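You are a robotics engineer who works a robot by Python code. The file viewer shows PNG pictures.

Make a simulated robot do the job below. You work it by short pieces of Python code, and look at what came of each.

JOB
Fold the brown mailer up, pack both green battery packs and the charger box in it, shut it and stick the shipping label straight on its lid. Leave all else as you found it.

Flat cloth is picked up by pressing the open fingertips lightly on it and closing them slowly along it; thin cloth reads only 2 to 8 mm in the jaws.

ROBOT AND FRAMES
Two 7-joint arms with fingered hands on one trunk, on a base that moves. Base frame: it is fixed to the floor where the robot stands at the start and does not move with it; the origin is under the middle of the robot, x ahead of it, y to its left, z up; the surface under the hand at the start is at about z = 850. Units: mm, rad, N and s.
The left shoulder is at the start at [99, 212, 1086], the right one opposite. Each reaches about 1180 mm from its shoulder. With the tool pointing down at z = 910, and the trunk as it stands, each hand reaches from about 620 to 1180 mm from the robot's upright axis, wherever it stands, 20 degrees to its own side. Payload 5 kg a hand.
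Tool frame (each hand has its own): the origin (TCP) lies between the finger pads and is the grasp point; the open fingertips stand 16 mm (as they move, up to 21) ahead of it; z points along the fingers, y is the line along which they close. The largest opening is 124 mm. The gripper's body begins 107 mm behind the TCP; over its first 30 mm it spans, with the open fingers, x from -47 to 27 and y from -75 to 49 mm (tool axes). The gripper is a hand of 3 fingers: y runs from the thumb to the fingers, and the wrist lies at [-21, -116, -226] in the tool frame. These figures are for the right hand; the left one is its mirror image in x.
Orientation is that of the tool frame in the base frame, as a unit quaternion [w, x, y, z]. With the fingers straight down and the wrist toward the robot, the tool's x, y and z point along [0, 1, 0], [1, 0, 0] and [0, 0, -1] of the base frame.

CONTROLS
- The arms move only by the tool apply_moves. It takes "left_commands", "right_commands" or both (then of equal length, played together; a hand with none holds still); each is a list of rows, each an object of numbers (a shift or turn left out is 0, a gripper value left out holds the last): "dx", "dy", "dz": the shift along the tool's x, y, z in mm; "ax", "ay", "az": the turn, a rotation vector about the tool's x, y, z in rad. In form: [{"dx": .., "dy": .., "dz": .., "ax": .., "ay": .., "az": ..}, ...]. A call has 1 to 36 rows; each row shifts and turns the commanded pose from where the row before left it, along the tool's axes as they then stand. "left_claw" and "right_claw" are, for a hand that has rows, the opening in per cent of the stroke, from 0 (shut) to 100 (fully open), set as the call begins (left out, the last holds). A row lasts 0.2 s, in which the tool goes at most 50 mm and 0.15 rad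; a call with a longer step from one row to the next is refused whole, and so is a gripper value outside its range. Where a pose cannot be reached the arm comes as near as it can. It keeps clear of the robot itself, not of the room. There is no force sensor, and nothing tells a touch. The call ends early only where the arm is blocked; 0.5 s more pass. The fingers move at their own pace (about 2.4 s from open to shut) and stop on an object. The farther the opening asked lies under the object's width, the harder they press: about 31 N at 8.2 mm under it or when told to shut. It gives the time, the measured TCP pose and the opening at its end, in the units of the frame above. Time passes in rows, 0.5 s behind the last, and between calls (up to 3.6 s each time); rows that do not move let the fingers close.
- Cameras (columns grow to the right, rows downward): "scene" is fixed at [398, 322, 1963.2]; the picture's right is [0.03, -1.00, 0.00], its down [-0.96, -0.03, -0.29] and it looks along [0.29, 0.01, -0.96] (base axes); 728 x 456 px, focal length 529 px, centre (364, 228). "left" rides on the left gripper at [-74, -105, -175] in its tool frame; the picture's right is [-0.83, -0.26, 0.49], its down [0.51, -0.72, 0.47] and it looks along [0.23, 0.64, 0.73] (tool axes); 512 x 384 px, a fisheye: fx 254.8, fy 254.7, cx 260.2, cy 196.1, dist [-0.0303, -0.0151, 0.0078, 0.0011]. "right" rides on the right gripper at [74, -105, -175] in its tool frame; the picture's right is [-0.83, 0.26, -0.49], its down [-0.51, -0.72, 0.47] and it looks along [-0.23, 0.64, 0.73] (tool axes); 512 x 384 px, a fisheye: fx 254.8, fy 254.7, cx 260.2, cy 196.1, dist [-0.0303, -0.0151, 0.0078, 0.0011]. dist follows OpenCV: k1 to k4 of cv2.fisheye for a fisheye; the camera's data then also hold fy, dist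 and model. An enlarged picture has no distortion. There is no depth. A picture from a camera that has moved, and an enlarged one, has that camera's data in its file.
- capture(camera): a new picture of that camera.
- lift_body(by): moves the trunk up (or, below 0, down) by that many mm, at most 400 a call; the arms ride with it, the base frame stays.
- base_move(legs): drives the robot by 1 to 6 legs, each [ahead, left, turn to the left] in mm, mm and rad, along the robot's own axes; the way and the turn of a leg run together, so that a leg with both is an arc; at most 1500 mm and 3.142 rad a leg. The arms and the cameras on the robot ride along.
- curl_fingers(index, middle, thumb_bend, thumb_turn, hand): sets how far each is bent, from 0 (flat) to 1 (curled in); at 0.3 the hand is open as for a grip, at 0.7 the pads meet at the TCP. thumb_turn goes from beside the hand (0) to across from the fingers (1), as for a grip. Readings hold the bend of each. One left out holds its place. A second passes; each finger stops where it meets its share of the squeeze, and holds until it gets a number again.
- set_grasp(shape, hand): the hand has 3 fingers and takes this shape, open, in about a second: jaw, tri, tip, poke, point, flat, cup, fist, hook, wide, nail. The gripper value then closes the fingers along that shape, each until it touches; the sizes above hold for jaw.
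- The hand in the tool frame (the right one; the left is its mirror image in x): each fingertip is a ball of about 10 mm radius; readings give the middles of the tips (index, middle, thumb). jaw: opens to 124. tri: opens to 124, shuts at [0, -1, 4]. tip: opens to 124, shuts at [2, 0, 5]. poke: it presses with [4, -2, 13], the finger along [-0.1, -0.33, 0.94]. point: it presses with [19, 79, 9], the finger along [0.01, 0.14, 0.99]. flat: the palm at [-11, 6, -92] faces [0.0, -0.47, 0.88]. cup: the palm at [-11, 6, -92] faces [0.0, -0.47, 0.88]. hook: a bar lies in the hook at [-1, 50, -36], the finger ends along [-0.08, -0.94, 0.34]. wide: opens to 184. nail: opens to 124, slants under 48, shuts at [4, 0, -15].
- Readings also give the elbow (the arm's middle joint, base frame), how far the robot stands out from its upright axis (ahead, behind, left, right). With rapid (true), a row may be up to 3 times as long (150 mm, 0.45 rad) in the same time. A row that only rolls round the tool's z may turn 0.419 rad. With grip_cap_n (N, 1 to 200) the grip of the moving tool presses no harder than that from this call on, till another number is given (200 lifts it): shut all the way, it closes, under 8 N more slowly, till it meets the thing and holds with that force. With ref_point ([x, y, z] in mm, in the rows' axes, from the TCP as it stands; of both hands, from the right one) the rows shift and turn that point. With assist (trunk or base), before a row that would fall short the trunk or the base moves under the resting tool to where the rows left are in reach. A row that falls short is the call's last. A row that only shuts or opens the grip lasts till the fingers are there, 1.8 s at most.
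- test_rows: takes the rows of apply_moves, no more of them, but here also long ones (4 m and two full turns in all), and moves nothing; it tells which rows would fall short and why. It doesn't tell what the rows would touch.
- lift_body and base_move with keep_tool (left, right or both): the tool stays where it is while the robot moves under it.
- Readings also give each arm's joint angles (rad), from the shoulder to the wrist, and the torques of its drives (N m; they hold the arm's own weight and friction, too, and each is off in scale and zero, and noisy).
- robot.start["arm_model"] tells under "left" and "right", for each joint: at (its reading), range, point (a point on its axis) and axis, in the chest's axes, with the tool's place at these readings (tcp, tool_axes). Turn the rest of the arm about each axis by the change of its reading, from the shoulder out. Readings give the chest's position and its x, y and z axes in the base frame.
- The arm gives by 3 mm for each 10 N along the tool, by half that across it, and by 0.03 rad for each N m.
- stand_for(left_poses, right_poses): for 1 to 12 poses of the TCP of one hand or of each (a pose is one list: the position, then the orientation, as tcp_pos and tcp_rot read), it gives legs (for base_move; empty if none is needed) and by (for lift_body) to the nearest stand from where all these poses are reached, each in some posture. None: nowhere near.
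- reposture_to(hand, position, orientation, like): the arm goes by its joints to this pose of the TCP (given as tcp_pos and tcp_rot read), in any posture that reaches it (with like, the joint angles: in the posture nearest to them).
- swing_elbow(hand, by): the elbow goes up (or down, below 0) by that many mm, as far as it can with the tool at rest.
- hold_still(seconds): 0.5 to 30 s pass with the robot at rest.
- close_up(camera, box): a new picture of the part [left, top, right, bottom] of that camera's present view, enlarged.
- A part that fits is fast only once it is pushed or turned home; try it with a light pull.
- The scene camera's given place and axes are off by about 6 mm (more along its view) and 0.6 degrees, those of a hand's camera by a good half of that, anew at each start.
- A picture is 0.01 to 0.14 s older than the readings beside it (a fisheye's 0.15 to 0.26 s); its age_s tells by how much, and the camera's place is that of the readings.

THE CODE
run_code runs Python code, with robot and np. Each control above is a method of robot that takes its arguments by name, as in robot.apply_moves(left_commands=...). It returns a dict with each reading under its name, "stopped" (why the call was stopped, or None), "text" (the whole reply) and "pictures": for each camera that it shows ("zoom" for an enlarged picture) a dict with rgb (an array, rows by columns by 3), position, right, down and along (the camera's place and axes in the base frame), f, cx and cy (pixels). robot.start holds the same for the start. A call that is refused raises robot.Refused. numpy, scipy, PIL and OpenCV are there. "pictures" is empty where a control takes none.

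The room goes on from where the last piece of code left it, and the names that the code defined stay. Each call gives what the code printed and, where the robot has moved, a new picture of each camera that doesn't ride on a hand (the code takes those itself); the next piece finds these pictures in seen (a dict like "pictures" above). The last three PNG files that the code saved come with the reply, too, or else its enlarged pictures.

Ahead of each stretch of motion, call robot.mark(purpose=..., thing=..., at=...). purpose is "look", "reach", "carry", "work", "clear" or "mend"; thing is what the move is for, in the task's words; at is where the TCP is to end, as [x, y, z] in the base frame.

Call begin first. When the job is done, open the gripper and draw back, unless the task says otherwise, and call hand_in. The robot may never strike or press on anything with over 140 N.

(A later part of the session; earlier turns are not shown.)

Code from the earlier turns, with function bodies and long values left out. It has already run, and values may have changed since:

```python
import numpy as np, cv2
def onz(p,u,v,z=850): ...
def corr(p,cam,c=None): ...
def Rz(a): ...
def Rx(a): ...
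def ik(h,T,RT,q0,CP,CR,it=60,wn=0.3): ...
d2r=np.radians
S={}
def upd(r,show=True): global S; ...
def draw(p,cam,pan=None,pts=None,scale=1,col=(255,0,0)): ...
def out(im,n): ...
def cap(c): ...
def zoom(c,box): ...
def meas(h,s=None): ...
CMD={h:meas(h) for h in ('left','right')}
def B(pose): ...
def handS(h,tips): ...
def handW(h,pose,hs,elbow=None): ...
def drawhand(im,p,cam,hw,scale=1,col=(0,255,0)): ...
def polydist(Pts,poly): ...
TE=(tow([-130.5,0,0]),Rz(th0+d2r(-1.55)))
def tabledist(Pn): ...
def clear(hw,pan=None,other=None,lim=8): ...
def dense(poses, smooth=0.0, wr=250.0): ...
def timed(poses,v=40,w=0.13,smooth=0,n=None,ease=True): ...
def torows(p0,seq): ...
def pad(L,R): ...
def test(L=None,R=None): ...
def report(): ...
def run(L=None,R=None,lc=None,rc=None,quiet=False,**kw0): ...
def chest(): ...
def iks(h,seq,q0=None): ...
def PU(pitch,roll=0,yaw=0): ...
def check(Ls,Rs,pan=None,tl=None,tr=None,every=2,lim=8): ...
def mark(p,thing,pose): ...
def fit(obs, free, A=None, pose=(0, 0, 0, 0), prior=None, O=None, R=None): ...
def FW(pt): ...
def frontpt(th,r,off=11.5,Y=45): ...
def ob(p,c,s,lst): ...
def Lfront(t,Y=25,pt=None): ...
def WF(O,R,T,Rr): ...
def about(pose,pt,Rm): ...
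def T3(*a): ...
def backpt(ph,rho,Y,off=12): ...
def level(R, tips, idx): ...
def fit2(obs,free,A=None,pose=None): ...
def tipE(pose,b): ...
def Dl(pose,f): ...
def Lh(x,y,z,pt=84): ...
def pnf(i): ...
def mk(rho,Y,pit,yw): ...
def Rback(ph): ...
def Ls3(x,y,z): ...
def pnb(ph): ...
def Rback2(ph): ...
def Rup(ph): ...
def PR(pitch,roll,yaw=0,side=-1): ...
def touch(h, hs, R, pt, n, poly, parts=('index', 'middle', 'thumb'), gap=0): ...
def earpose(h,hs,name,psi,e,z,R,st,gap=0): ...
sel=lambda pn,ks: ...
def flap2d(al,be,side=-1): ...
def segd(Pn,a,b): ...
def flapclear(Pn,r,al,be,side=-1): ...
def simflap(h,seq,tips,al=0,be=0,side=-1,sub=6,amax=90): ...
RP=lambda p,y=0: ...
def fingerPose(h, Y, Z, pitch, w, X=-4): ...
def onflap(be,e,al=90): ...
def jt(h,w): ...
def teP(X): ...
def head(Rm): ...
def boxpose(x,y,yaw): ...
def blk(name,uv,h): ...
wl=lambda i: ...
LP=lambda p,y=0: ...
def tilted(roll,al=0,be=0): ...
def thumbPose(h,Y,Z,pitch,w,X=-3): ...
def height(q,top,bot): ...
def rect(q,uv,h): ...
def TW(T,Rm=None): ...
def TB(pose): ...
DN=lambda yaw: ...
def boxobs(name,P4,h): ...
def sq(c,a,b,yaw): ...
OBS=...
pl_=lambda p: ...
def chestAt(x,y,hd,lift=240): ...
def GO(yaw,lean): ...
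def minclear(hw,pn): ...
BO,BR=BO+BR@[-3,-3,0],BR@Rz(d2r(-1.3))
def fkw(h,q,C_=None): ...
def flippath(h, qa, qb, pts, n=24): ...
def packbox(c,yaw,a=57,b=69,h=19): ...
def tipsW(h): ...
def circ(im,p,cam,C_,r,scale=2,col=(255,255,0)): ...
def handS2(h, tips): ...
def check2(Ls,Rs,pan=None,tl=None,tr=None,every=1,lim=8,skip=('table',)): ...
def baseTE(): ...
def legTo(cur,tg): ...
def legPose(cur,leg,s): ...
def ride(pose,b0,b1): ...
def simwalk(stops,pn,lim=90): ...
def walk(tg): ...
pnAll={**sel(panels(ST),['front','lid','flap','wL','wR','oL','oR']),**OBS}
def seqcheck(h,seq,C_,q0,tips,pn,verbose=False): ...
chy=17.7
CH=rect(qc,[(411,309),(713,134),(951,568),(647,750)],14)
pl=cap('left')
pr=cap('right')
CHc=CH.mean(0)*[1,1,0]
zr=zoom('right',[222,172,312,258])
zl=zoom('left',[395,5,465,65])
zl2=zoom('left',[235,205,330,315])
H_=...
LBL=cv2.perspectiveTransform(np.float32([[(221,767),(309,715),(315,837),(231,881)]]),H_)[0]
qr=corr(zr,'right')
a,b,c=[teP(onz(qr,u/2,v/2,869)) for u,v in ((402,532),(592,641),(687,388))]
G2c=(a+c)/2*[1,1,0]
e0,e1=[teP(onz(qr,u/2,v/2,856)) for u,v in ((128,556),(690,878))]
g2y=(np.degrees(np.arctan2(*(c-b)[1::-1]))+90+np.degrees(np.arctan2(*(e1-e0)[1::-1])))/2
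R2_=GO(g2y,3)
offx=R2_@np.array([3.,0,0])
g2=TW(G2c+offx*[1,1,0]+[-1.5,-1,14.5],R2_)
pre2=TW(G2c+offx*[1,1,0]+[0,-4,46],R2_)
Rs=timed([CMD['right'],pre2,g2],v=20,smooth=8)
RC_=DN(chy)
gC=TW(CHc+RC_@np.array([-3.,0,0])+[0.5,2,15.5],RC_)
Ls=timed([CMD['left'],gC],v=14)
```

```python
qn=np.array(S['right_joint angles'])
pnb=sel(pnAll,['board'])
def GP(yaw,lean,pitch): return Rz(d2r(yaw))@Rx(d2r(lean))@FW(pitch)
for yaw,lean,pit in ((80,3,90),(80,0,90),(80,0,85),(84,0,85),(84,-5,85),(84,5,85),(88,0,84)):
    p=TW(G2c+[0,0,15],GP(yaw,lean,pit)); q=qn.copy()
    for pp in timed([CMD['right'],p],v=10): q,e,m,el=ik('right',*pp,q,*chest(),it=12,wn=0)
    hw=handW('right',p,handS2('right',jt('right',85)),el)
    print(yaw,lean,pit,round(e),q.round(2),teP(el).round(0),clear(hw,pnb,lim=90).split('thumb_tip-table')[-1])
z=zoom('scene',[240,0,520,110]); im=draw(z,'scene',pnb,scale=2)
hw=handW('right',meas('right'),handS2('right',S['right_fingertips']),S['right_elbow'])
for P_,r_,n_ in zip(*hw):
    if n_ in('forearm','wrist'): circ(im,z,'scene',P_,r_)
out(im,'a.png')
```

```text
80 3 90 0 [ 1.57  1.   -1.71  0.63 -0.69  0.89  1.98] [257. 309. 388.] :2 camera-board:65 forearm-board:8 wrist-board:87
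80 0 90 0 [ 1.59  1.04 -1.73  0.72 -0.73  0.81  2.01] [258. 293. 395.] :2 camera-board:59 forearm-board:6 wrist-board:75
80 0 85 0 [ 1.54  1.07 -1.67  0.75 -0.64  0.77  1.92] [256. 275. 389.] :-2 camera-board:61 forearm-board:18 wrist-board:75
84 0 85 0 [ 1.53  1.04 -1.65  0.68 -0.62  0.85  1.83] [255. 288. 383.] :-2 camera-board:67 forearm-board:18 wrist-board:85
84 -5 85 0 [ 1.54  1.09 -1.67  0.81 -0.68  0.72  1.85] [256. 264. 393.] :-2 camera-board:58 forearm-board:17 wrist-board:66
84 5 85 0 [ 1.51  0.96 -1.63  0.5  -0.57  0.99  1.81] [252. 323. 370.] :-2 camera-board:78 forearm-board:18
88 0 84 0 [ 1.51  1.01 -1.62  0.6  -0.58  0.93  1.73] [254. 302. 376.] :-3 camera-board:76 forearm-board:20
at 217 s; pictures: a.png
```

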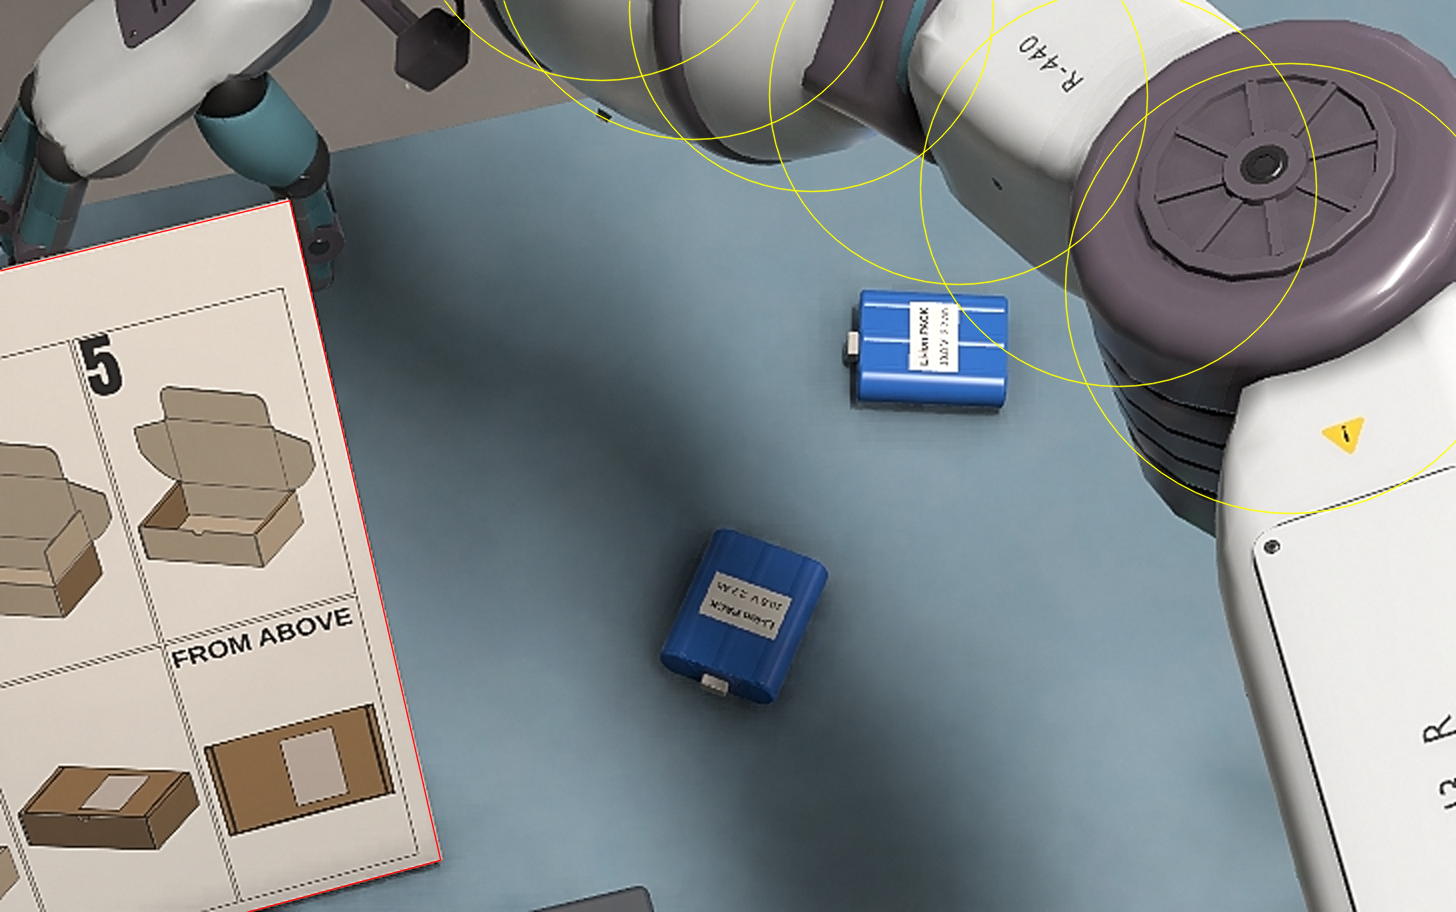

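```python
b0=baseTE(); leg=legTo(b0,(b0[0]+65,b0[1]-15,b0[2]))
mark('reach','green battery pack',g2)
r=upd(robot.base_move(legs=[leg],keep_tool='both')); print(r.get('stopped'),baseTE().round(1)); 
for h in CMD: CMD[h]=meas(h)
report(); print(teP(S['right_elbow']).round(0))
qn=np.array(S['right_joint angles'])
for yaw,lean,pit in ((80,3,90),(80,2,88),(80,0,87)):
    p=TW(G2c+[0,0,15],GP(yaw,lean,pit)); q=qn.copy()
    for pp in timed([CMD['right'],p],v=10): q,e,m,el=ik('right',*pp,q,*chest(),it=12,wn=0)
    hw=handW('right',p,handS2('right',jt('right',85)),el)
    print(yaw,lean,pit,round(e),q.round(2),teP(el).round(0),clear(hw,pnb,lim=90).split('thumb_tip-table')[-1])
pr=cap('right'); out(draw(pr,'right',packbox(G2c,g2y,56),scale=2),'c.png')
pl=cap('left'); out(draw(pl,'left',boxobs('c',sq(CHc,83.7,54.3,chy),14),scale=2),'b.png')
```

```text
None [-351.   375.1   55.3]
left tcp [-38.4 843.3  59.2] err [0. 0. 0.] [0. 0. 0.] w 103.1 bend [0.36, 0.37, 0.37, 0.98]
   tips [[22.5, 856.2, 54.7], [13.8, 877.4, 54.1], [-98.1, 822.8, 56.0]] 
   q [1.911, 0.347, -2.046, 1.859, 0.764, -0.801, 1.29] tq [43.97, 2.09, 23.38, 0.39, -0.45, 0.22, 0.51]
right tcp [439.5 582.9  64.3] err [0. 0. 0.] [0. 0. 0.] w 84.2 bend [0.42, 0.42, 0.44, 0.99]
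   tips [[434.6, 635.5, 59.9], [458.7, 634.2, 56.8], [435.3, 530.4, 61.6]] 
   q [1.689, 1.29, -1.778, 1.119, -0.796, 0.841, 2.126] tq [23.68, 7.78, 17.55, -4.22, 0.97, -1.07, 0.5]
[315. 166. 439.]
80 3 90 0 [ 1.64  1.14 -1.8   1.01 -0.8   0.7   2.19] [322. 234. 417.] :2 camera-board:65 forearm-board:36 wrist-board:87
80 2 88 0 [ 1.62  1.16 -1.79  1.04 -0.78  0.66  2.16] [321. 224. 416.] :0 camera-board:63 forearm-board:38 wrist-board:82
80 0 87 0 [ 1.62  1.18 -1.79  1.08 -0.8   0.61  2.16] [320. 216. 418.] :-1 camera-board:60 forearm-board:38 wrist-board:75
at 220 s; pictures: scene, c.png, b.png
```

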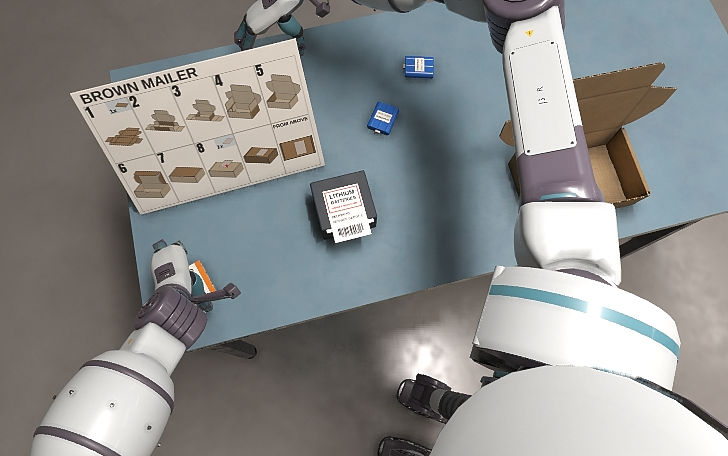

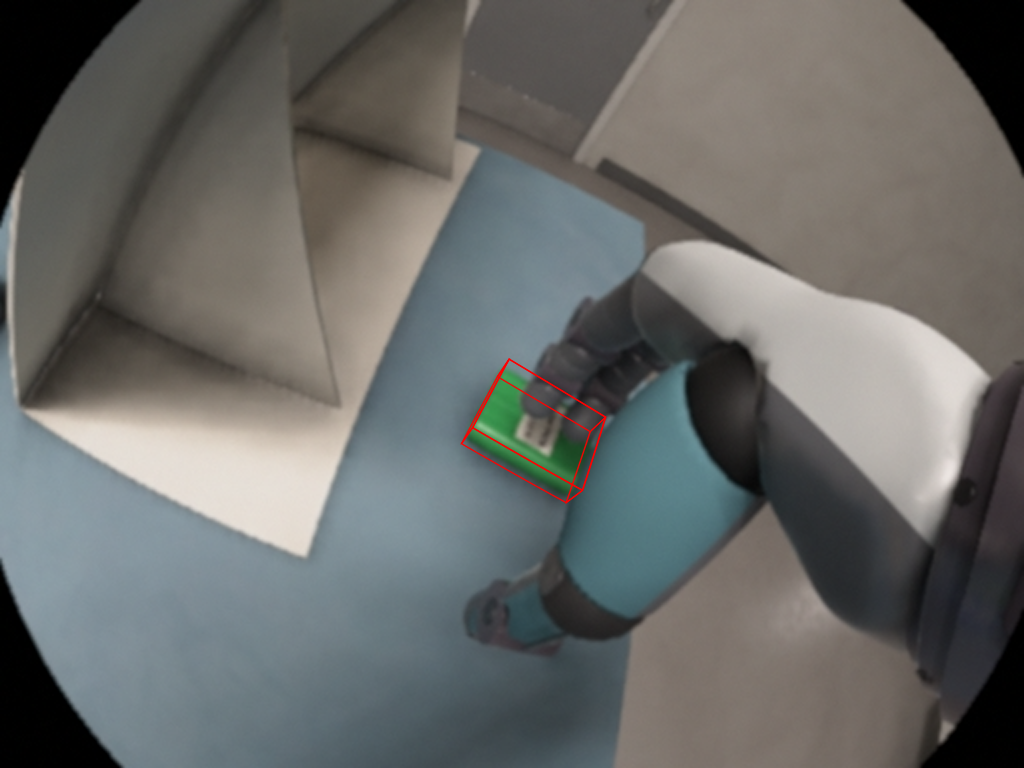

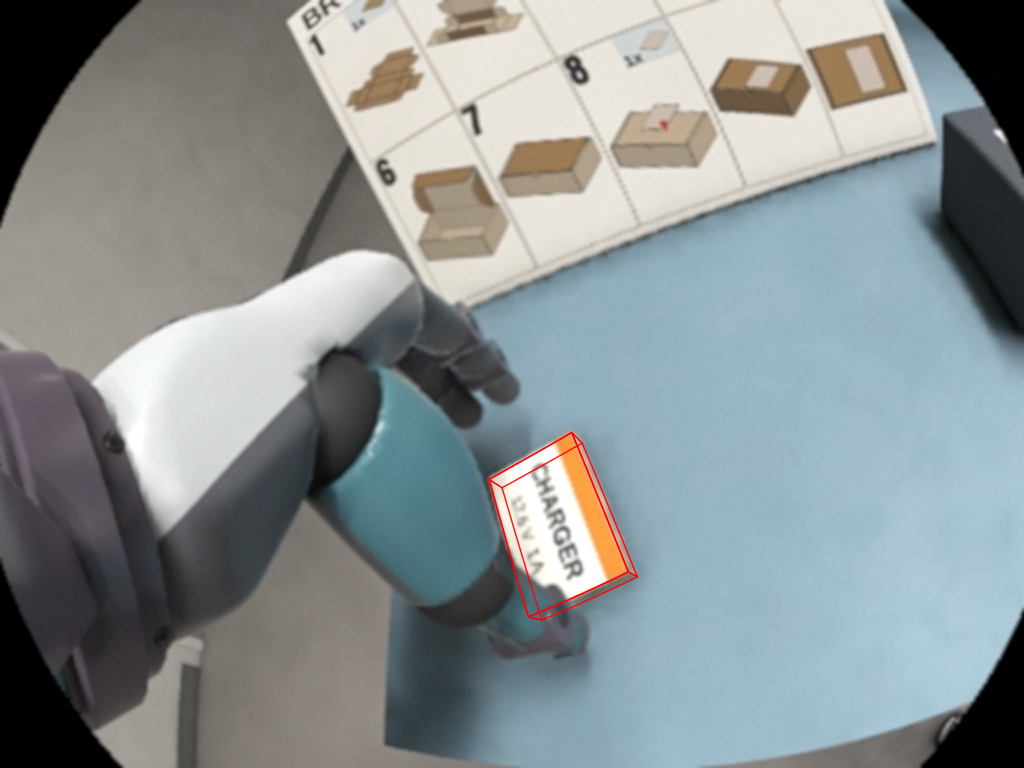

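```python
R2_=GP(g2y,1,89); offx=R2_@np.array([3.,0,0])*[1,1,0]
g2=TW(G2c+offx+[0,0,17],R2_); pre2=TW(G2c+offx+[0,-4,48],R2_)
Rs=timed([CMD['right'],pre2,g2],v=22,smooth=8)
gC=TW(CHc+RC_@np.array([-3.,0,0])+[0,0,16],RC_)
Ls=timed([CMD['left'],gC],n=len(Rs))
mark('reach','green battery pack and charger box',g2)
run(Ls,Rs,quiet=True)
for h,g in (('left',gC),('right',g2)): print(h,(teP(meas(h)[0])-teP(g[0])).round(1),[teP(t).round(1) for t in tipsW(h)])
print(clear(handW('right',meas('right'),handS2('right',S['right_fingertips']),S['right_elbow']),pnb,lim=90))
pr=cap('right'); out(draw(pr,'right',packbox(G2c,g2y,56),scale=2),'c.png')
pl=cap('left'); out(draw(pl,'left',boxobs('c',sq(CHc,83.7,54.3,chy),14),scale=2),'b.png')
```

```text
left [-0.5 -0.6 -0.7] [array([189.2, 831.7,  10.8]), array([182.7, 853.7,  10.3]), array([ 67.9, 801.1,  12.1])]
right [0.3 1.5 0.5] [array([612.5, 676.5,  13.1]), array([636.5, 672.8,  12.1]), array([602.6, 571.8,  14. ])]
index-table:7 index_tip-table:3 middle-table:6 middle_tip-table:2 thumb-table:9 thumb_tip-table:4 camera-board:58 forearm-board:34 wrist-board:76
at 221 s; pictures: scene, c.png, b.png
```

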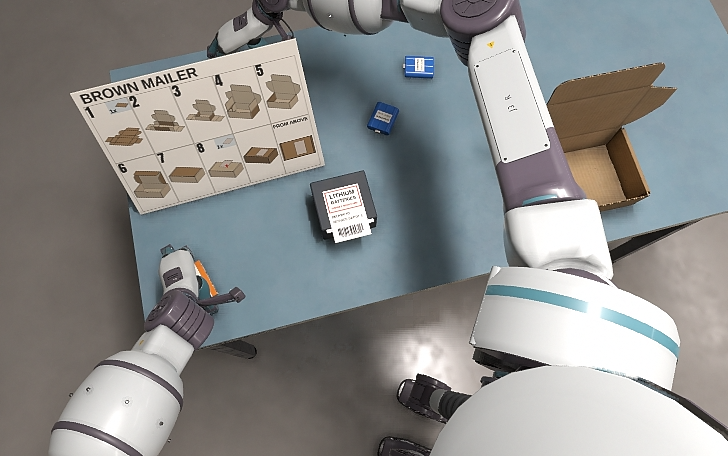

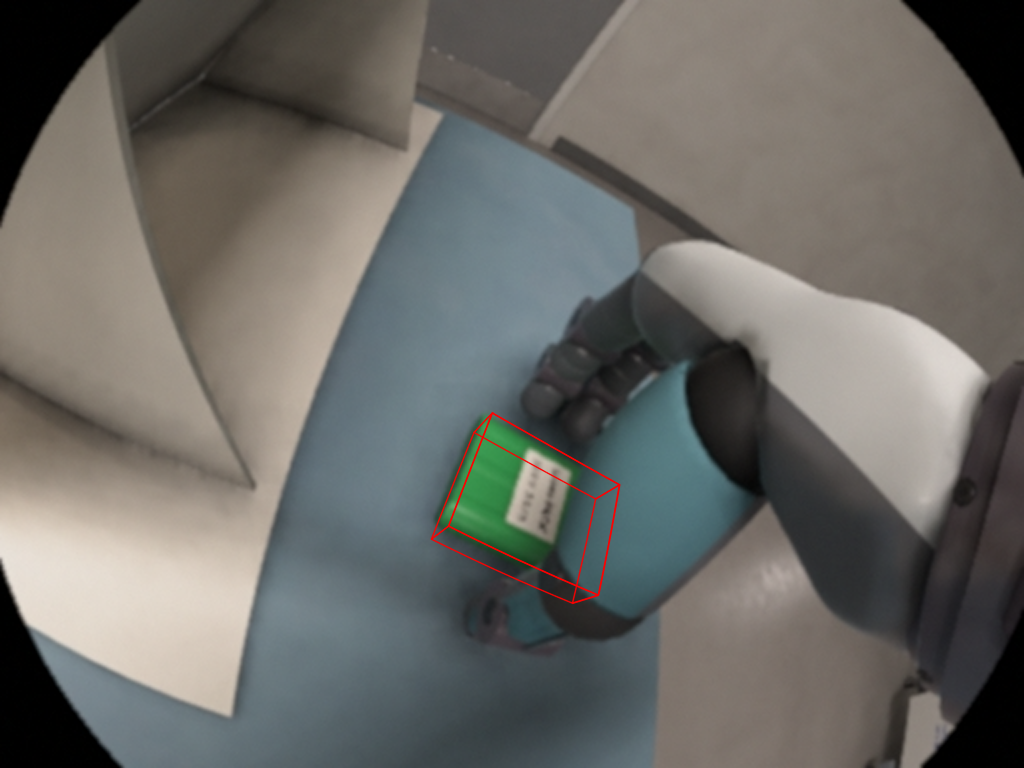

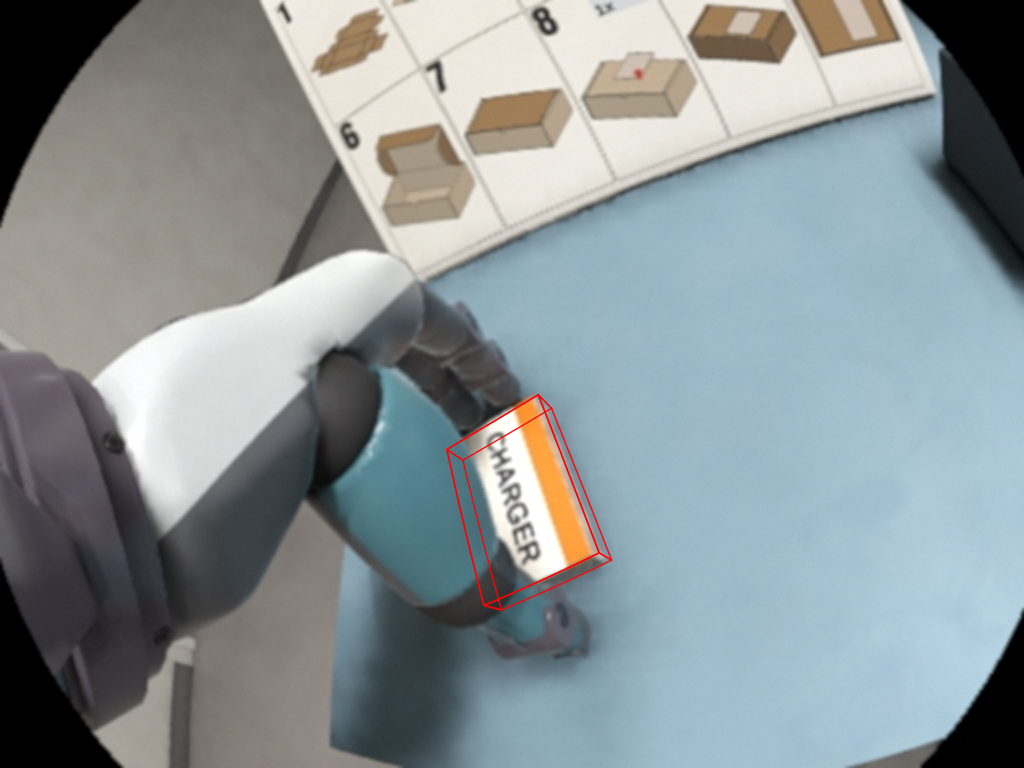

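```python
run([gC],[TW(G2c+offx+[0,-1,16],R2_)],lc=0,rc=0,grip_cap_n=22)
pr=cap('right'); out(draw(pr,'right',packbox(G2c,g2y,56),scale=2),'c.png')
pl=cap('left'); out(draw(pl,'left',boxobs('c',sq(CHc,83.7,54.3,chy),14),scale=2),'b.png')
```

```text
["left joints allow a turn about the tool's z of: [0.524, -2.269]", "right joints allow a turn about the tool's z of: [0.349, -0.698]"]
left tcp [-38.  842.2  15. ] err [-0.4 -1.  -1. ] [-0.1 -0.1  0. ] w 87.1 bend [0.41, 0.4, 0.43, 0.99]
   tips [[15.6, 852.3, 9.9], [10.3, 874.3, 10.7], [-87.3, 825.5, 11.6]] 
   q [1.841, 0.335, -2.056, 1.812, 0.695, -0.78, 1.307] tq [42.14, 0.85, 21.31, 1.84, 0.01, 0.09, 0.48]
right tcp [450.3 656.1  16.3] err [0.6 1.5 0.3] [-0.1  0.1 -0. ] w 70.7 bend [0.47, 0.48, 0.47, 1.0]
   tips [[449.7, 702.0, 12.2], [471.6, 696.9, 12.5], [443.7, 610.2, 13.1]] 
   q [1.634, 1.164, -1.785, 1.063, -0.853, 0.651, 2.213] tq [26.88, 8.78, 15.8, -4.07, 0.67, -1.56, 0.57]
at 223 s; pictures: scene, c.png, b.png
```

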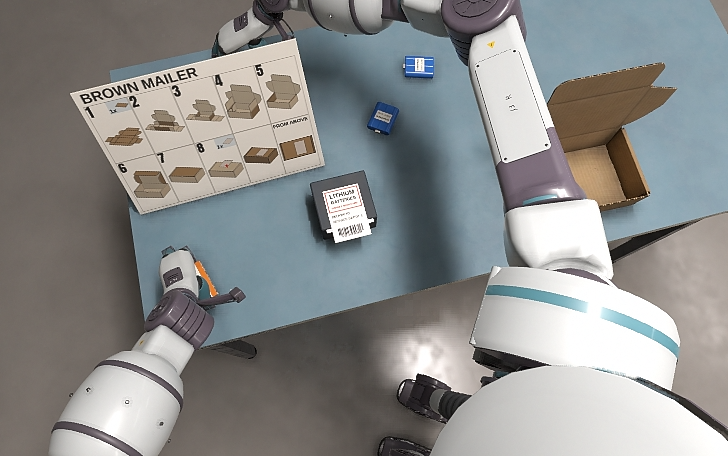

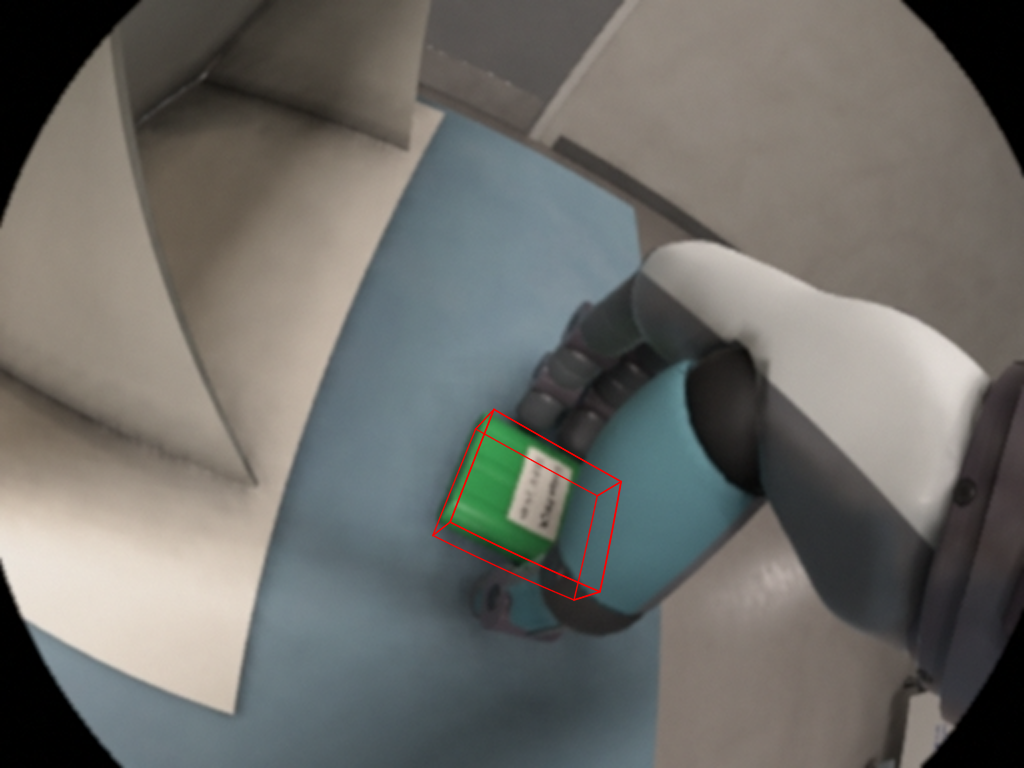

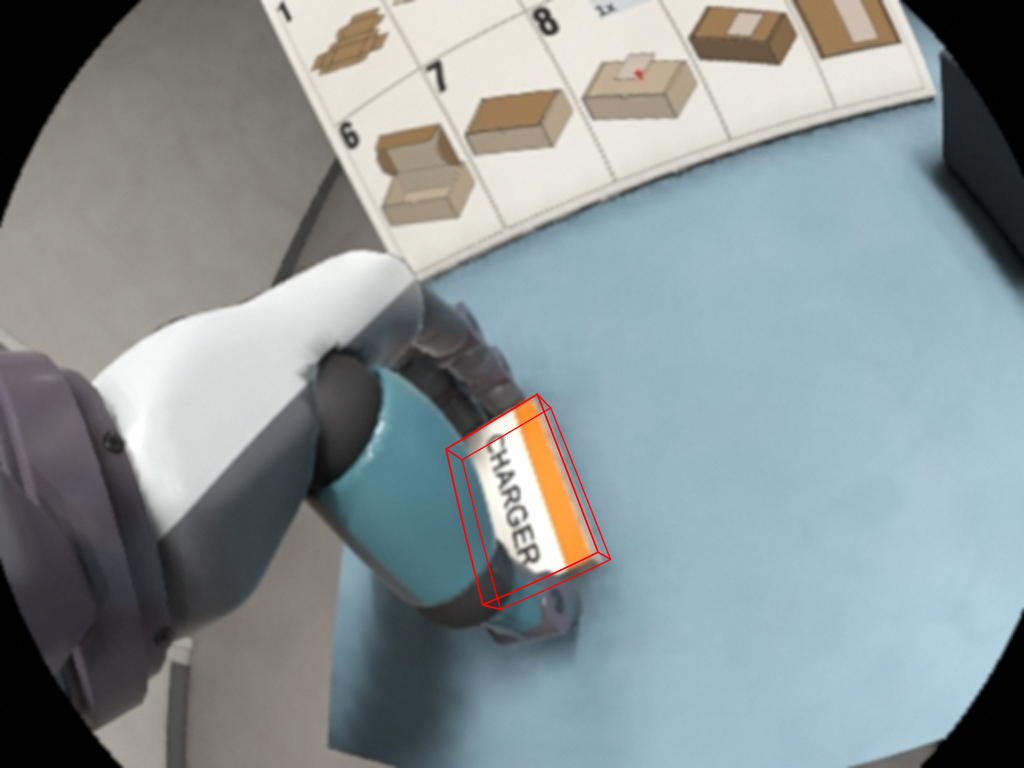

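```python
run([CMD['left']],[CMD['right']],lc=0,rc=0)
pr=cap('right'); out(draw(pr,'right',packbox(G2c,g2y,56),scale=2),'c.png')
```

```text
["left joints allow a turn about the tool's z of: [0.524, -2.269]", "right joints allow a turn about the tool's z of: [0.349, -0.698]"]
left tcp [-38.1 842.4  15.1] err [-0.6 -0.8 -0.9] [ 0.  -0.2  0. ] w 77.1 bend [0.43, 0.43, 0.47, 0.99]
   tips [[12.8, 850.6, 10.0], [6.0, 873.3, 9.7], [-83.0, 826.7, 12.6]] 
   q [1.841, 0.335, -2.056, 1.812, 0.696, -0.78, 1.306] tq [41.8, 1.31, 21.02, 1.47, -0.07, 0.1, 0.5]
right tcp [450.6 656.   16.6] err [0.9 1.5 0.6] [-0.3  0.  -0. ] w 48.2 bend [0.55, 0.55, 0.55, 1.0]
   tips [[447.2, 688.8, 12.3], [471.5, 686.0, 12.6], [444.4, 619.0, 12.6]] 
   q [1.634, 1.164, -1.785, 1.061, -0.853, 0.654, 2.213] tq [26.14, 10.05, 15.69, -4.25, 0.56, -1.94, 0.42]
at 224 s; pictures: scene, c.png
```

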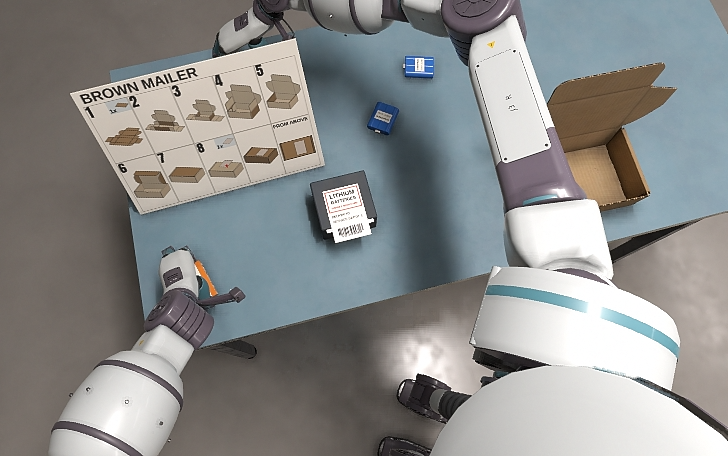

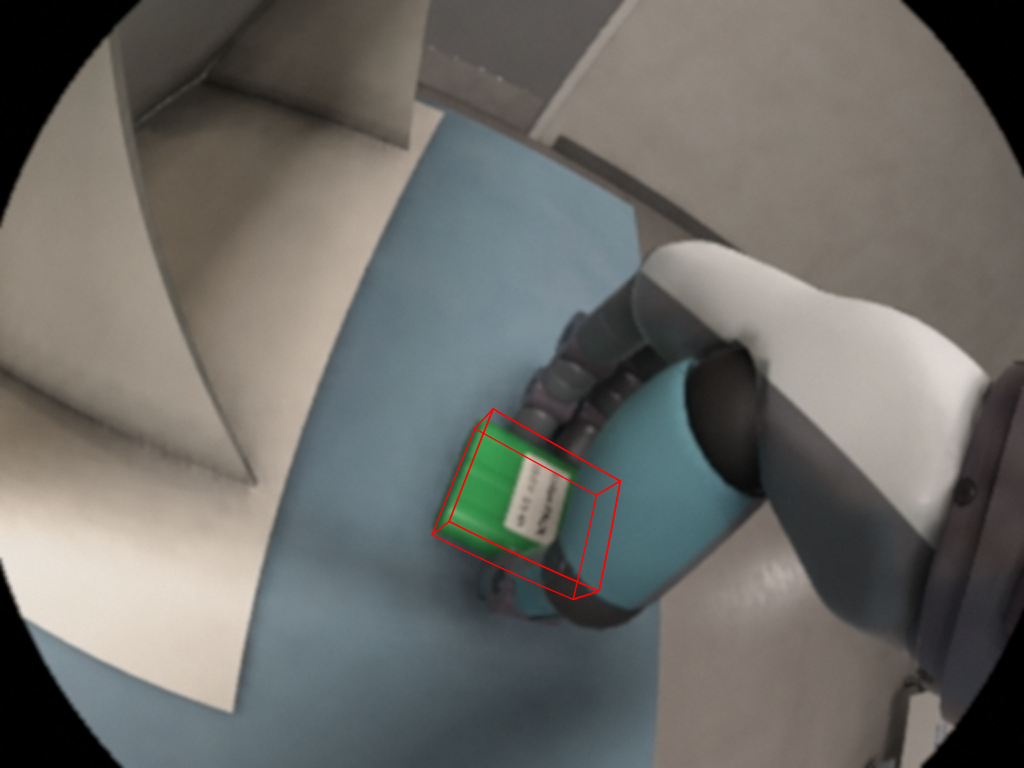

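```python
b0=baseTE()
wayR=[CMD['right'],TW(G2c+[4,-14,40],GP(81,1,89)),TW([612,520,85],DN(84)),TW([575,375,125],DN(90)),TW([400,345,165],DN(100)),TW([255,420,175],DN(110))]
Rs=timed(wayR,v=42,w=0.12,smooth=35)
Ls=timed([CMD['left'],TW(CHc+[-5,0,60],RC_),TW([30,850,150],DN(5))],v=25,w=0.1,smooth=20)
check2(Ls,Rs,sel(pnAll,['lid','flap','wL','board','rib','dispT','label']),tl=jt('left',77),tr=jt('right',48),lim=55); test(Ls,Rs)
mark('carry','green battery pack and charger box',Rs[-1])
run(Ls,Rs)
pr=cap('right'); out(draw(pr,'right',None,scale=2),'c.png')
pl=cap('left'); out(draw(pl,'left',None,scale=2),'b.png')
simwalk([(-560,390,55),(-625,-6,-1.3)],pnAll)
```

```text
0 L 0/0.64  | R 0/0.78 camera-board:54 forearm-board:49
1 L 0/0.66  | R 0/0.79 camera-board:50
2 L 0/0.62  | R 0/0.80 
3 L 0/0.58  | R 0/0.84 
4 L 0/0.55  | R 0/0.89 
5 L 0/0.52  | R 0/0.96 
6 L 0/0.49  | R 0/0.93 
7 L 0/0.46  | R 0/0.85 
8 L 0/0.45  | R 0/0.77 
9 L 0/0.45  | R 0/0.70 
10 L 0/0.45  | R 0/0.63 
11 L 0/0.45  | R 0/0.56 
12 L 0/0.45  | R 0/0.47 
13 L 0/0.45  | R 0/0.39 
14 L 0/0.45  | R 0/0.32 
15 L 0/0.45  | R 0/0.29 
every row is in reach
left fingertips at the last pose, as now bent (base frame): [[547.0, 672.0, 995.0], [539.0, 695.0, 995.0], [451.0, 645.0, 996.0]]
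right fingertips at the last pose, as now bent (base frame): [[807.0, 333.0, 1021.0], [827.0, 349.0, 1022.0], [855.0, 283.0, 1023.0]]
["left joints allow a turn about the tool's z of: [0.175, -2.269]", "right joints allow a turn about the tool's z of: [0.349, -3.665]"]
left tcp [-138.2  871.3  151.1] err [-1.4  1.2  1.1] [ 0.1 -0.2  0.3] w 77.2 bend [0.44, 0.43, 0.47, 0.99]
   tips [[-86.7, 868.4, 146.1], [-88.4, 892.0, 145.8], [-185.3, 865.7, 148.5]] 
   q [2.15, 0.578, -2.14, 2.061, 1.012, -0.602, 0.939] tq [39.83, -0.36, 22.07, -1.4, -0.15, 0.68, 0.51]
right tcp [ 96.8 442.7 174.8] err [-1.1 -2.6 -0.2] [-0.3 -0.1  0. ] w 46.1 bend [0.55, 0.55, 0.56, 1.0]
   tips [[78.5, 469.8, 169.6], [99.6, 479.1, 169.1], [110.4, 407.6, 172.3]] 
   q [1.719, 1.93, -1.653, 2.229, -1.18, 0.883, 2.269] tq [6.26, 4.61, 17.62, 0.81, 0.96, -1.7, 0.48]
leg [-107.08  180.17   -0.01]
   [-377.  377.   55.]  l [  3. 853. 151.] plate:287 r [228. 419. 175.] dispT:83
   [-403.  379.   55.]  l [-23. 854. 151.] plate:309 r [202. 420. 175.] dispT:83
   [-429.  380.   55.]  l [-49. 856. 151.] plate:331 r [176. 422. 175.] dispT:83
   [-455.  382.   55.]  l [-75. 858. 151.] dispT:354 r [149. 423. 175.] dispT:83
   [-482.  384.   55.]  l [-100.  859.  151.] dispT:368 r [123. 424. 175.] label:85
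   [-508.  386.   55.]  l [-126.  861.  151.] dispT:384 r [ 97. 426. 175.] label:88
   [-534.  388.   55.]  l [-152.  862.  151.] label:399 r [ 71. 427. 175.] label:97
   [-560.  390.   55.]  l [-178.  864.  151.] label:415 r [ 45. 429. 175.] label:112
leg [-246.65 -337.36   -0.98]
   [-546.  340.   48.]  l [-109.  763.  151.] label:292 r [ 59. 304. 175.] label:144
   [-539.  288.   41.]  l [-53. 655. 151.] label:177 r [ 58. 179. 175.] oL:93
   [-538.  236.   34.]  l [-10. 540. 151.] label:99 r [ 41.  54. 175.] oL:83
   [-543.  184.   27.]  l [ 18. 421. 151.] label:85 r [  9. -67. 175.] front:88
   [-554.  133.   20.]  l [ 31. 300. 151.] dispT:162 r [ -38. -184.  175.] front:110
   [-572.   84.   13.]  l [ 30. 178. 151.] oL:69 r [ -98. -294.  175.] front:194
   [-596.   37.    6.]  l [ 13.  57. 151.] front:59 r [-172. -396.  175.] front:306
   [-625.   -6.   -1.]  l [-18. -61. 151.] front:68 r [-257. -488.  175.] front:422
at 227 s; pictures: scene, c.png, b.png
```

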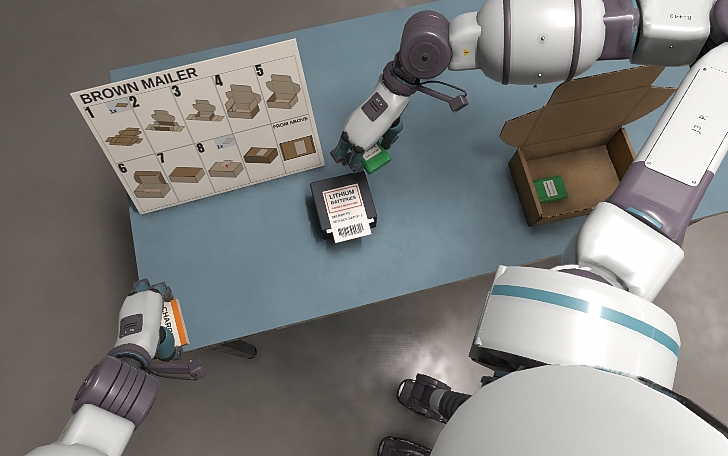

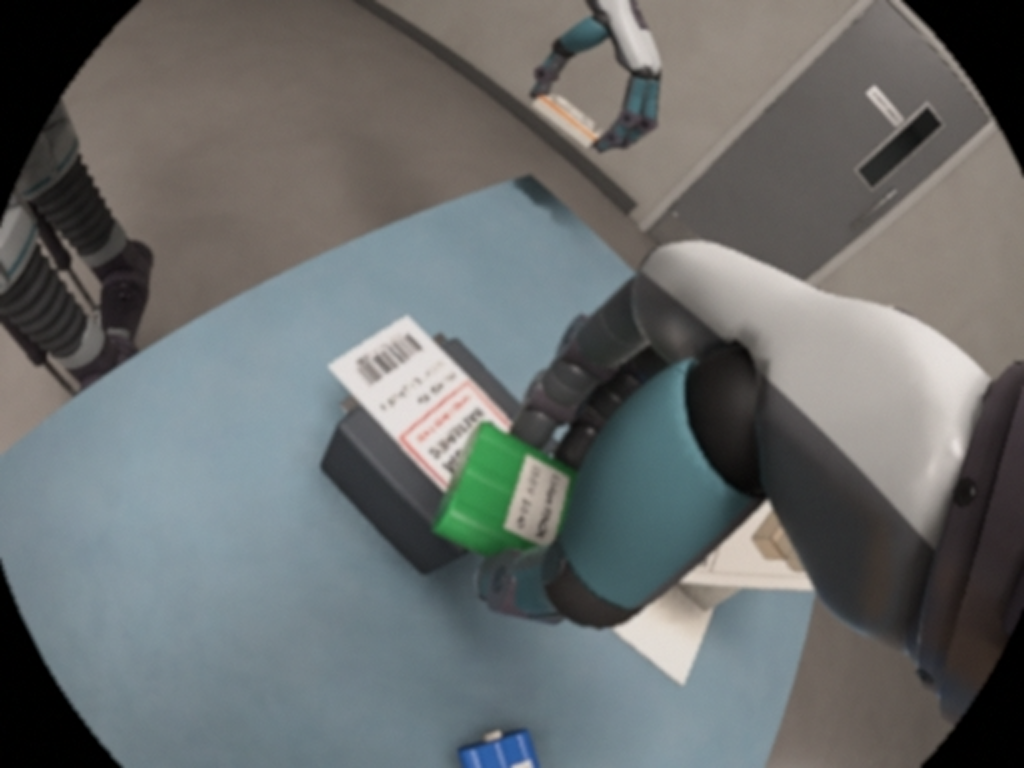

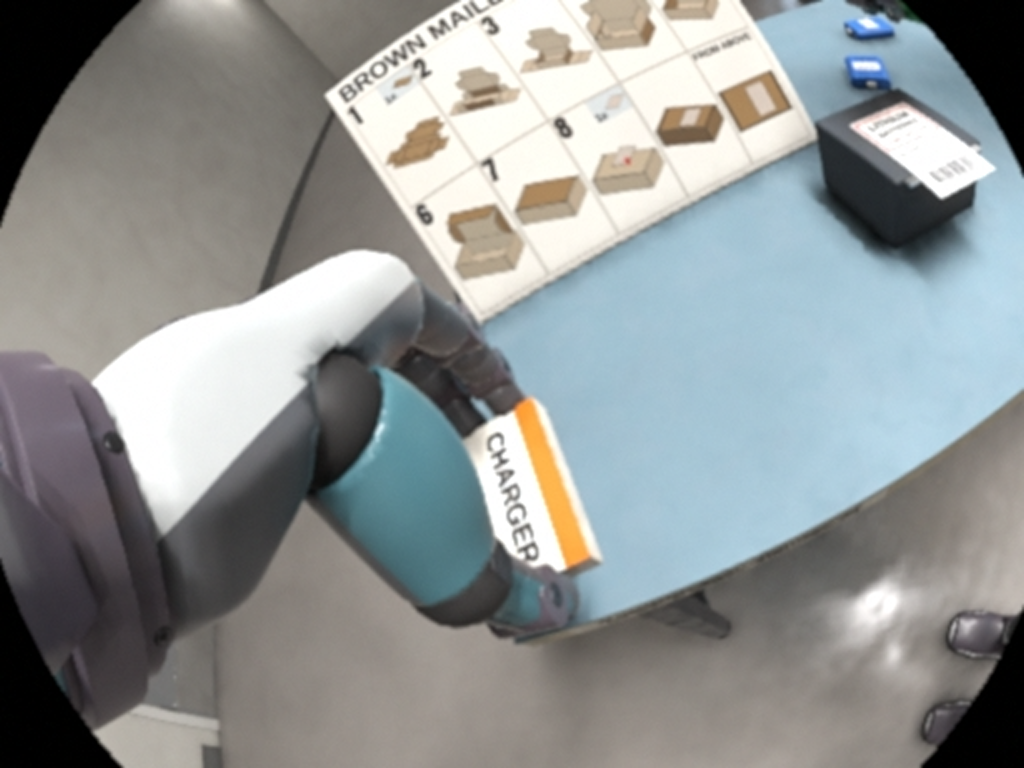

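```python
print(teP(BO).round(1),head(TE[1].T@BR))
simwalk([(-570,390,55),(-548,-7,-1.3)],pnAll)
```

```text
[147. -23.   0.] -1.2999999999999972
leg [-112.8   188.38   -0.01]
   [-378.  377.   55.]  l [  2. 853. 151.] plate:288 r [226. 419. 175.] dispT:83
   [-406.  379.   55.]  l [-25. 854. 151.] plate:311 r [199. 420. 175.] dispT:83
   [-433.  380.   55.]  l [-52. 856. 151.] plate:334 r [172. 422. 175.] dispT:83
   [-460.  382.   55.]  l [-80. 858. 151.] dispT:356 r [144. 423. 175.] dispT:84
   [-488.  384.   55.]  l [-107.  859.  151.] dispT:371 r [117. 424. 175.] label:85
   [-515.  386.   55.]  l [-134.  861.  151.] dispT:388 r [ 90. 426. 175.] label:90
   [-543.  388.   55.]  l [-161.  862.  151.] label:404 r [ 62. 427. 175.] label:102
   [-570.  390.   55.]  l [-188.  864.  151.] label:421 r [ 35. 429. 175.] label:118
leg [-166.29 -379.21   -0.98]
   [-546.  344.   48.]  l [-108.  768.  151.] label:295 r [ 59. 309. 175.] label:141
   [-528.  296.   41.]  l [-41. 663. 151.] label:175 r [ 69. 187. 175.] oL:96
   [-515.  246.   34.]  l [ 12. 550. 151.] label:86 r [ 63.  64. 175.] oL:81
   [-509.  194.   27.]  l [ 52. 432. 151.] label:67 r [ 43. -57. 175.] front:82
   [-510.  143.   20.]  l [ 76. 310. 151.] dispT:140 r [   7. -174.  175.] front:87
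   [-516.   91.   13.]  l [ 86. 185. 151.] oL:73 r [ -42. -287.  175.] oR:160
   [-529.   41.    6.]  l [ 80.  61. 151.] front:65 r [-105. -392.  175.] oR:267
   [-548.   -7.   -1.]  l [ 59. -62. 151.] front:63 r [-180. -489.  175.] front:377
at 227 s; pictures: none, as the robot has not moved
```

```python
p=cap('scene'); out(cv2.resize(p['rgb'],None,fx=1.6,fy=1.6,interpolation=cv2.INTER_CUBIC),'s.png')
l=cap('left'); r=cap('right'); out(np.hstack([l['rgb'],r['rgb']]),'lr.png')
simwalk([(-570,390,55),(-548,-7,-1.3)],pnAll)
```

```text
leg [-112.8   188.38   -0.01]
   [-378.  377.   55.]  l [  2. 853. 151.] plate:288 r [226. 419. 175.] dispT:83
   [-406.  379.   55.]  l [-25. 854. 151.] plate:311 r [199. 420. 175.] dispT:83
   [-433.  380.   55.]  l [-52. 856. 151.] plate:334 r [172. 422. 175.] dispT:83
   [-460.  382.   55.]  l [-80. 858. 151.] dispT:356 r [144. 423. 175.] dispT:84
   [-488.  384.   55.]  l [-107.  859.  151.] dispT:371 r [117. 424. 175.] label:85
   [-515.  386.   55.]  l [-134.  861.  151.] dispT:388 r [ 90. 426. 175.] label:90
   [-543.  388.   55.]  l [-161.  862.  151.] label:404 r [ 62. 427. 175.] label:102
   [-570.  390.   55.]  l [-188.  864.  151.] label:421 r [ 35. 429. 175.] label:118
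leg [-166.29 -379.21   -0.98]
   [-546.  344.   48.]  l [-108.  768.  151.] label:295 r [ 59. 309. 175.] label:141
   [-528.  296.   41.]  l [-41. 663. 151.] label:175 r [ 69. 187. 175.] oL:96
   [-515.  246.   34.]  l [ 12. 550. 151.] label:86 r [ 63.  64. 175.] oL:81
   [-509.  194.   27.]  l [ 52. 432. 151.] label:67 r [ 43. -57. 175.] front:82
   [-510.  143.   20.]  l [ 76. 310. 151.] dispT:140 r [   7. -174.  175.] front:87
   [-516.   91.   13.]  l [ 86. 185. 151.] oL:73 r [ -42. -287.  175.] oR:160
   [-529.   41.    6.]  l [ 80.  61. 151.] front:65 r [-105. -392.  175.] oR:267
   [-548.   -7.   -1.]  l [ 59. -62. 151.] front:63 r [-180. -489.  175.] front:377
at 227 s; pictures: s.png, lr.png
```

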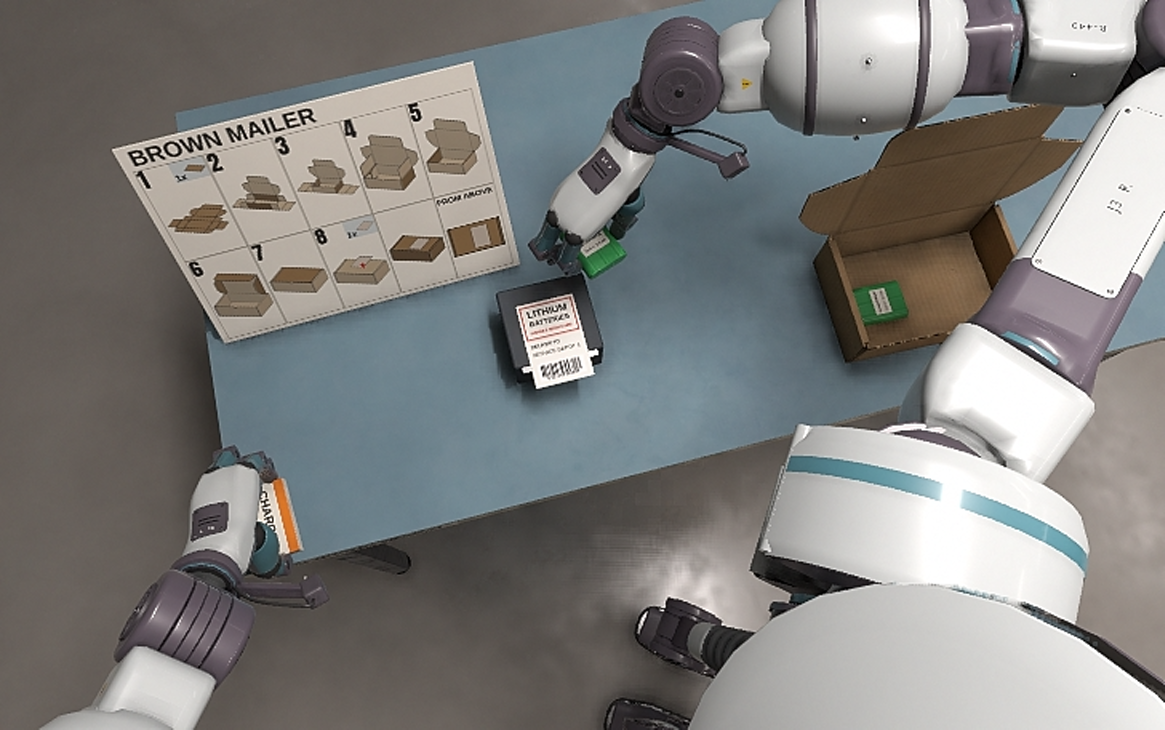

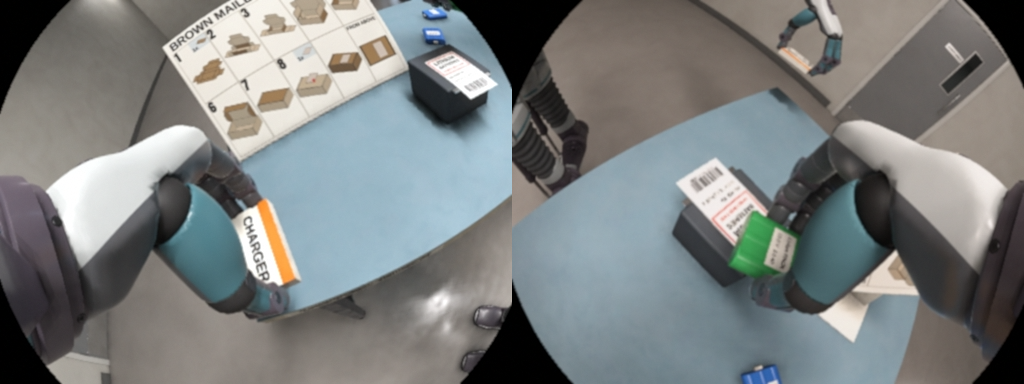

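```python
z=zoom('scene',[120,130,230,215]); out(z['rgb'],'a.png')
z=zoom('scene',[225,105,335,190]); out(z['rgb'],'b.png')
z=zoom('scene',[300,165,390,250]); out(z['rgb'],'c.png')
```

```text
at 227 s; pictures: a.png, b.png, c.png
```

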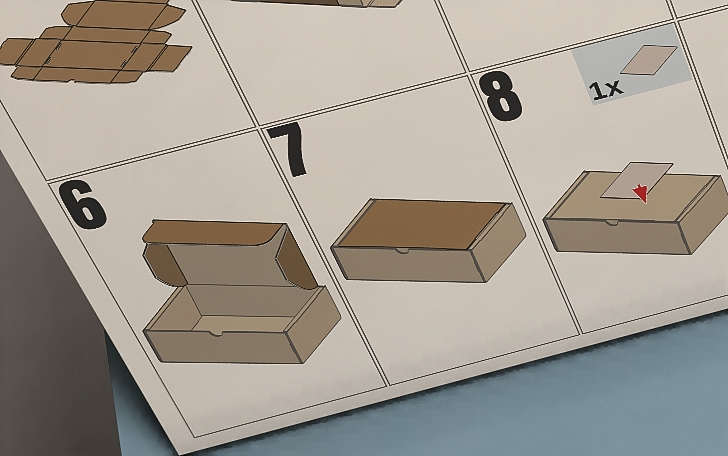

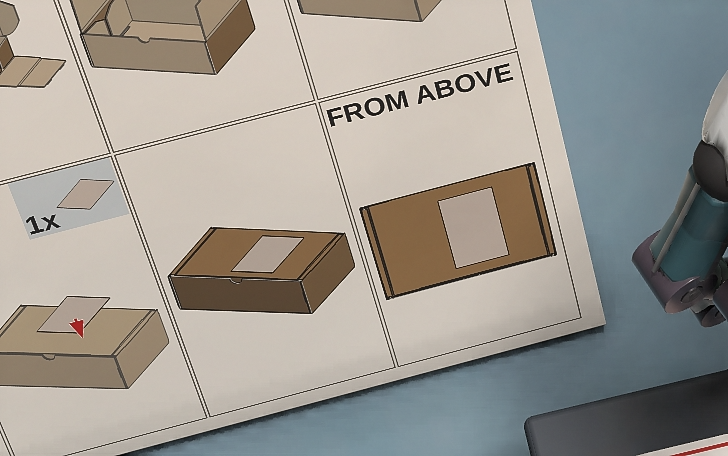

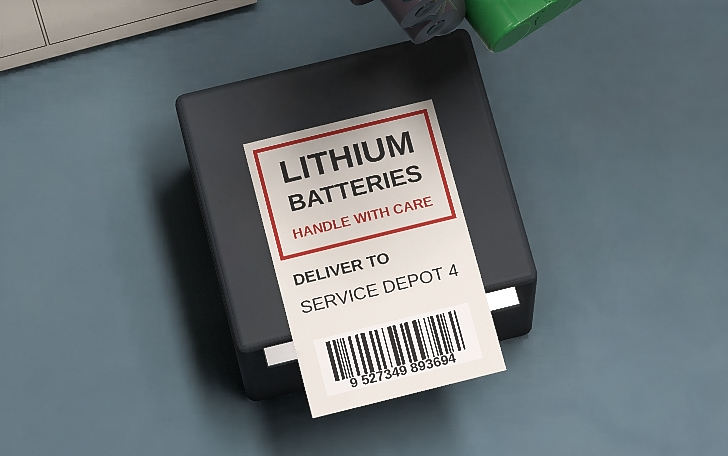

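```python
mark('carry','green battery pack and charger box',(TW([-180,-489,175]),None))
walk((-570,390,55))
simwalk([(-548,-7,-1.3)],pnAll)
```

```text
[-112.8   188.38   -0.01] None [-563.8  391.8   54.6]
leg [-171.36 -378.35   -0.97]
   [-541.  345.   48.]  l [-112.  766.  150.] label:296 r [ 56. 307. 178.] label:145
   [-523.  297.   41.]  l [-47. 662. 150.] label:177 r [ 64. 186. 178.] oL:99
   [-512.  246.   34.]  l [  5. 551. 150.] label:90 r [ 58.  65. 178.] oL:84
   [-506.  194.   27.]  l [ 44. 434. 150.] label:68 r [ 37. -55. 178.] front:86
   [-507.  142.   20.]  l [ 68. 314. 150.] dispT:138 r [   2. -171.  178.] front:92
   [-515.   91.   13.]  l [ 77. 191. 150.] oL:76 r [ -48. -282.  178.] oR:161
   [-528.   41.    6.]  l [ 71.  68. 150.] front:67 r [-110. -386.  178.] oR:266
   [-548.   -7.   -1.]  l [ 51. -53. 150.] front:60 r [-185. -482.  178.] front:376
at 229 s; pictures: scene
```

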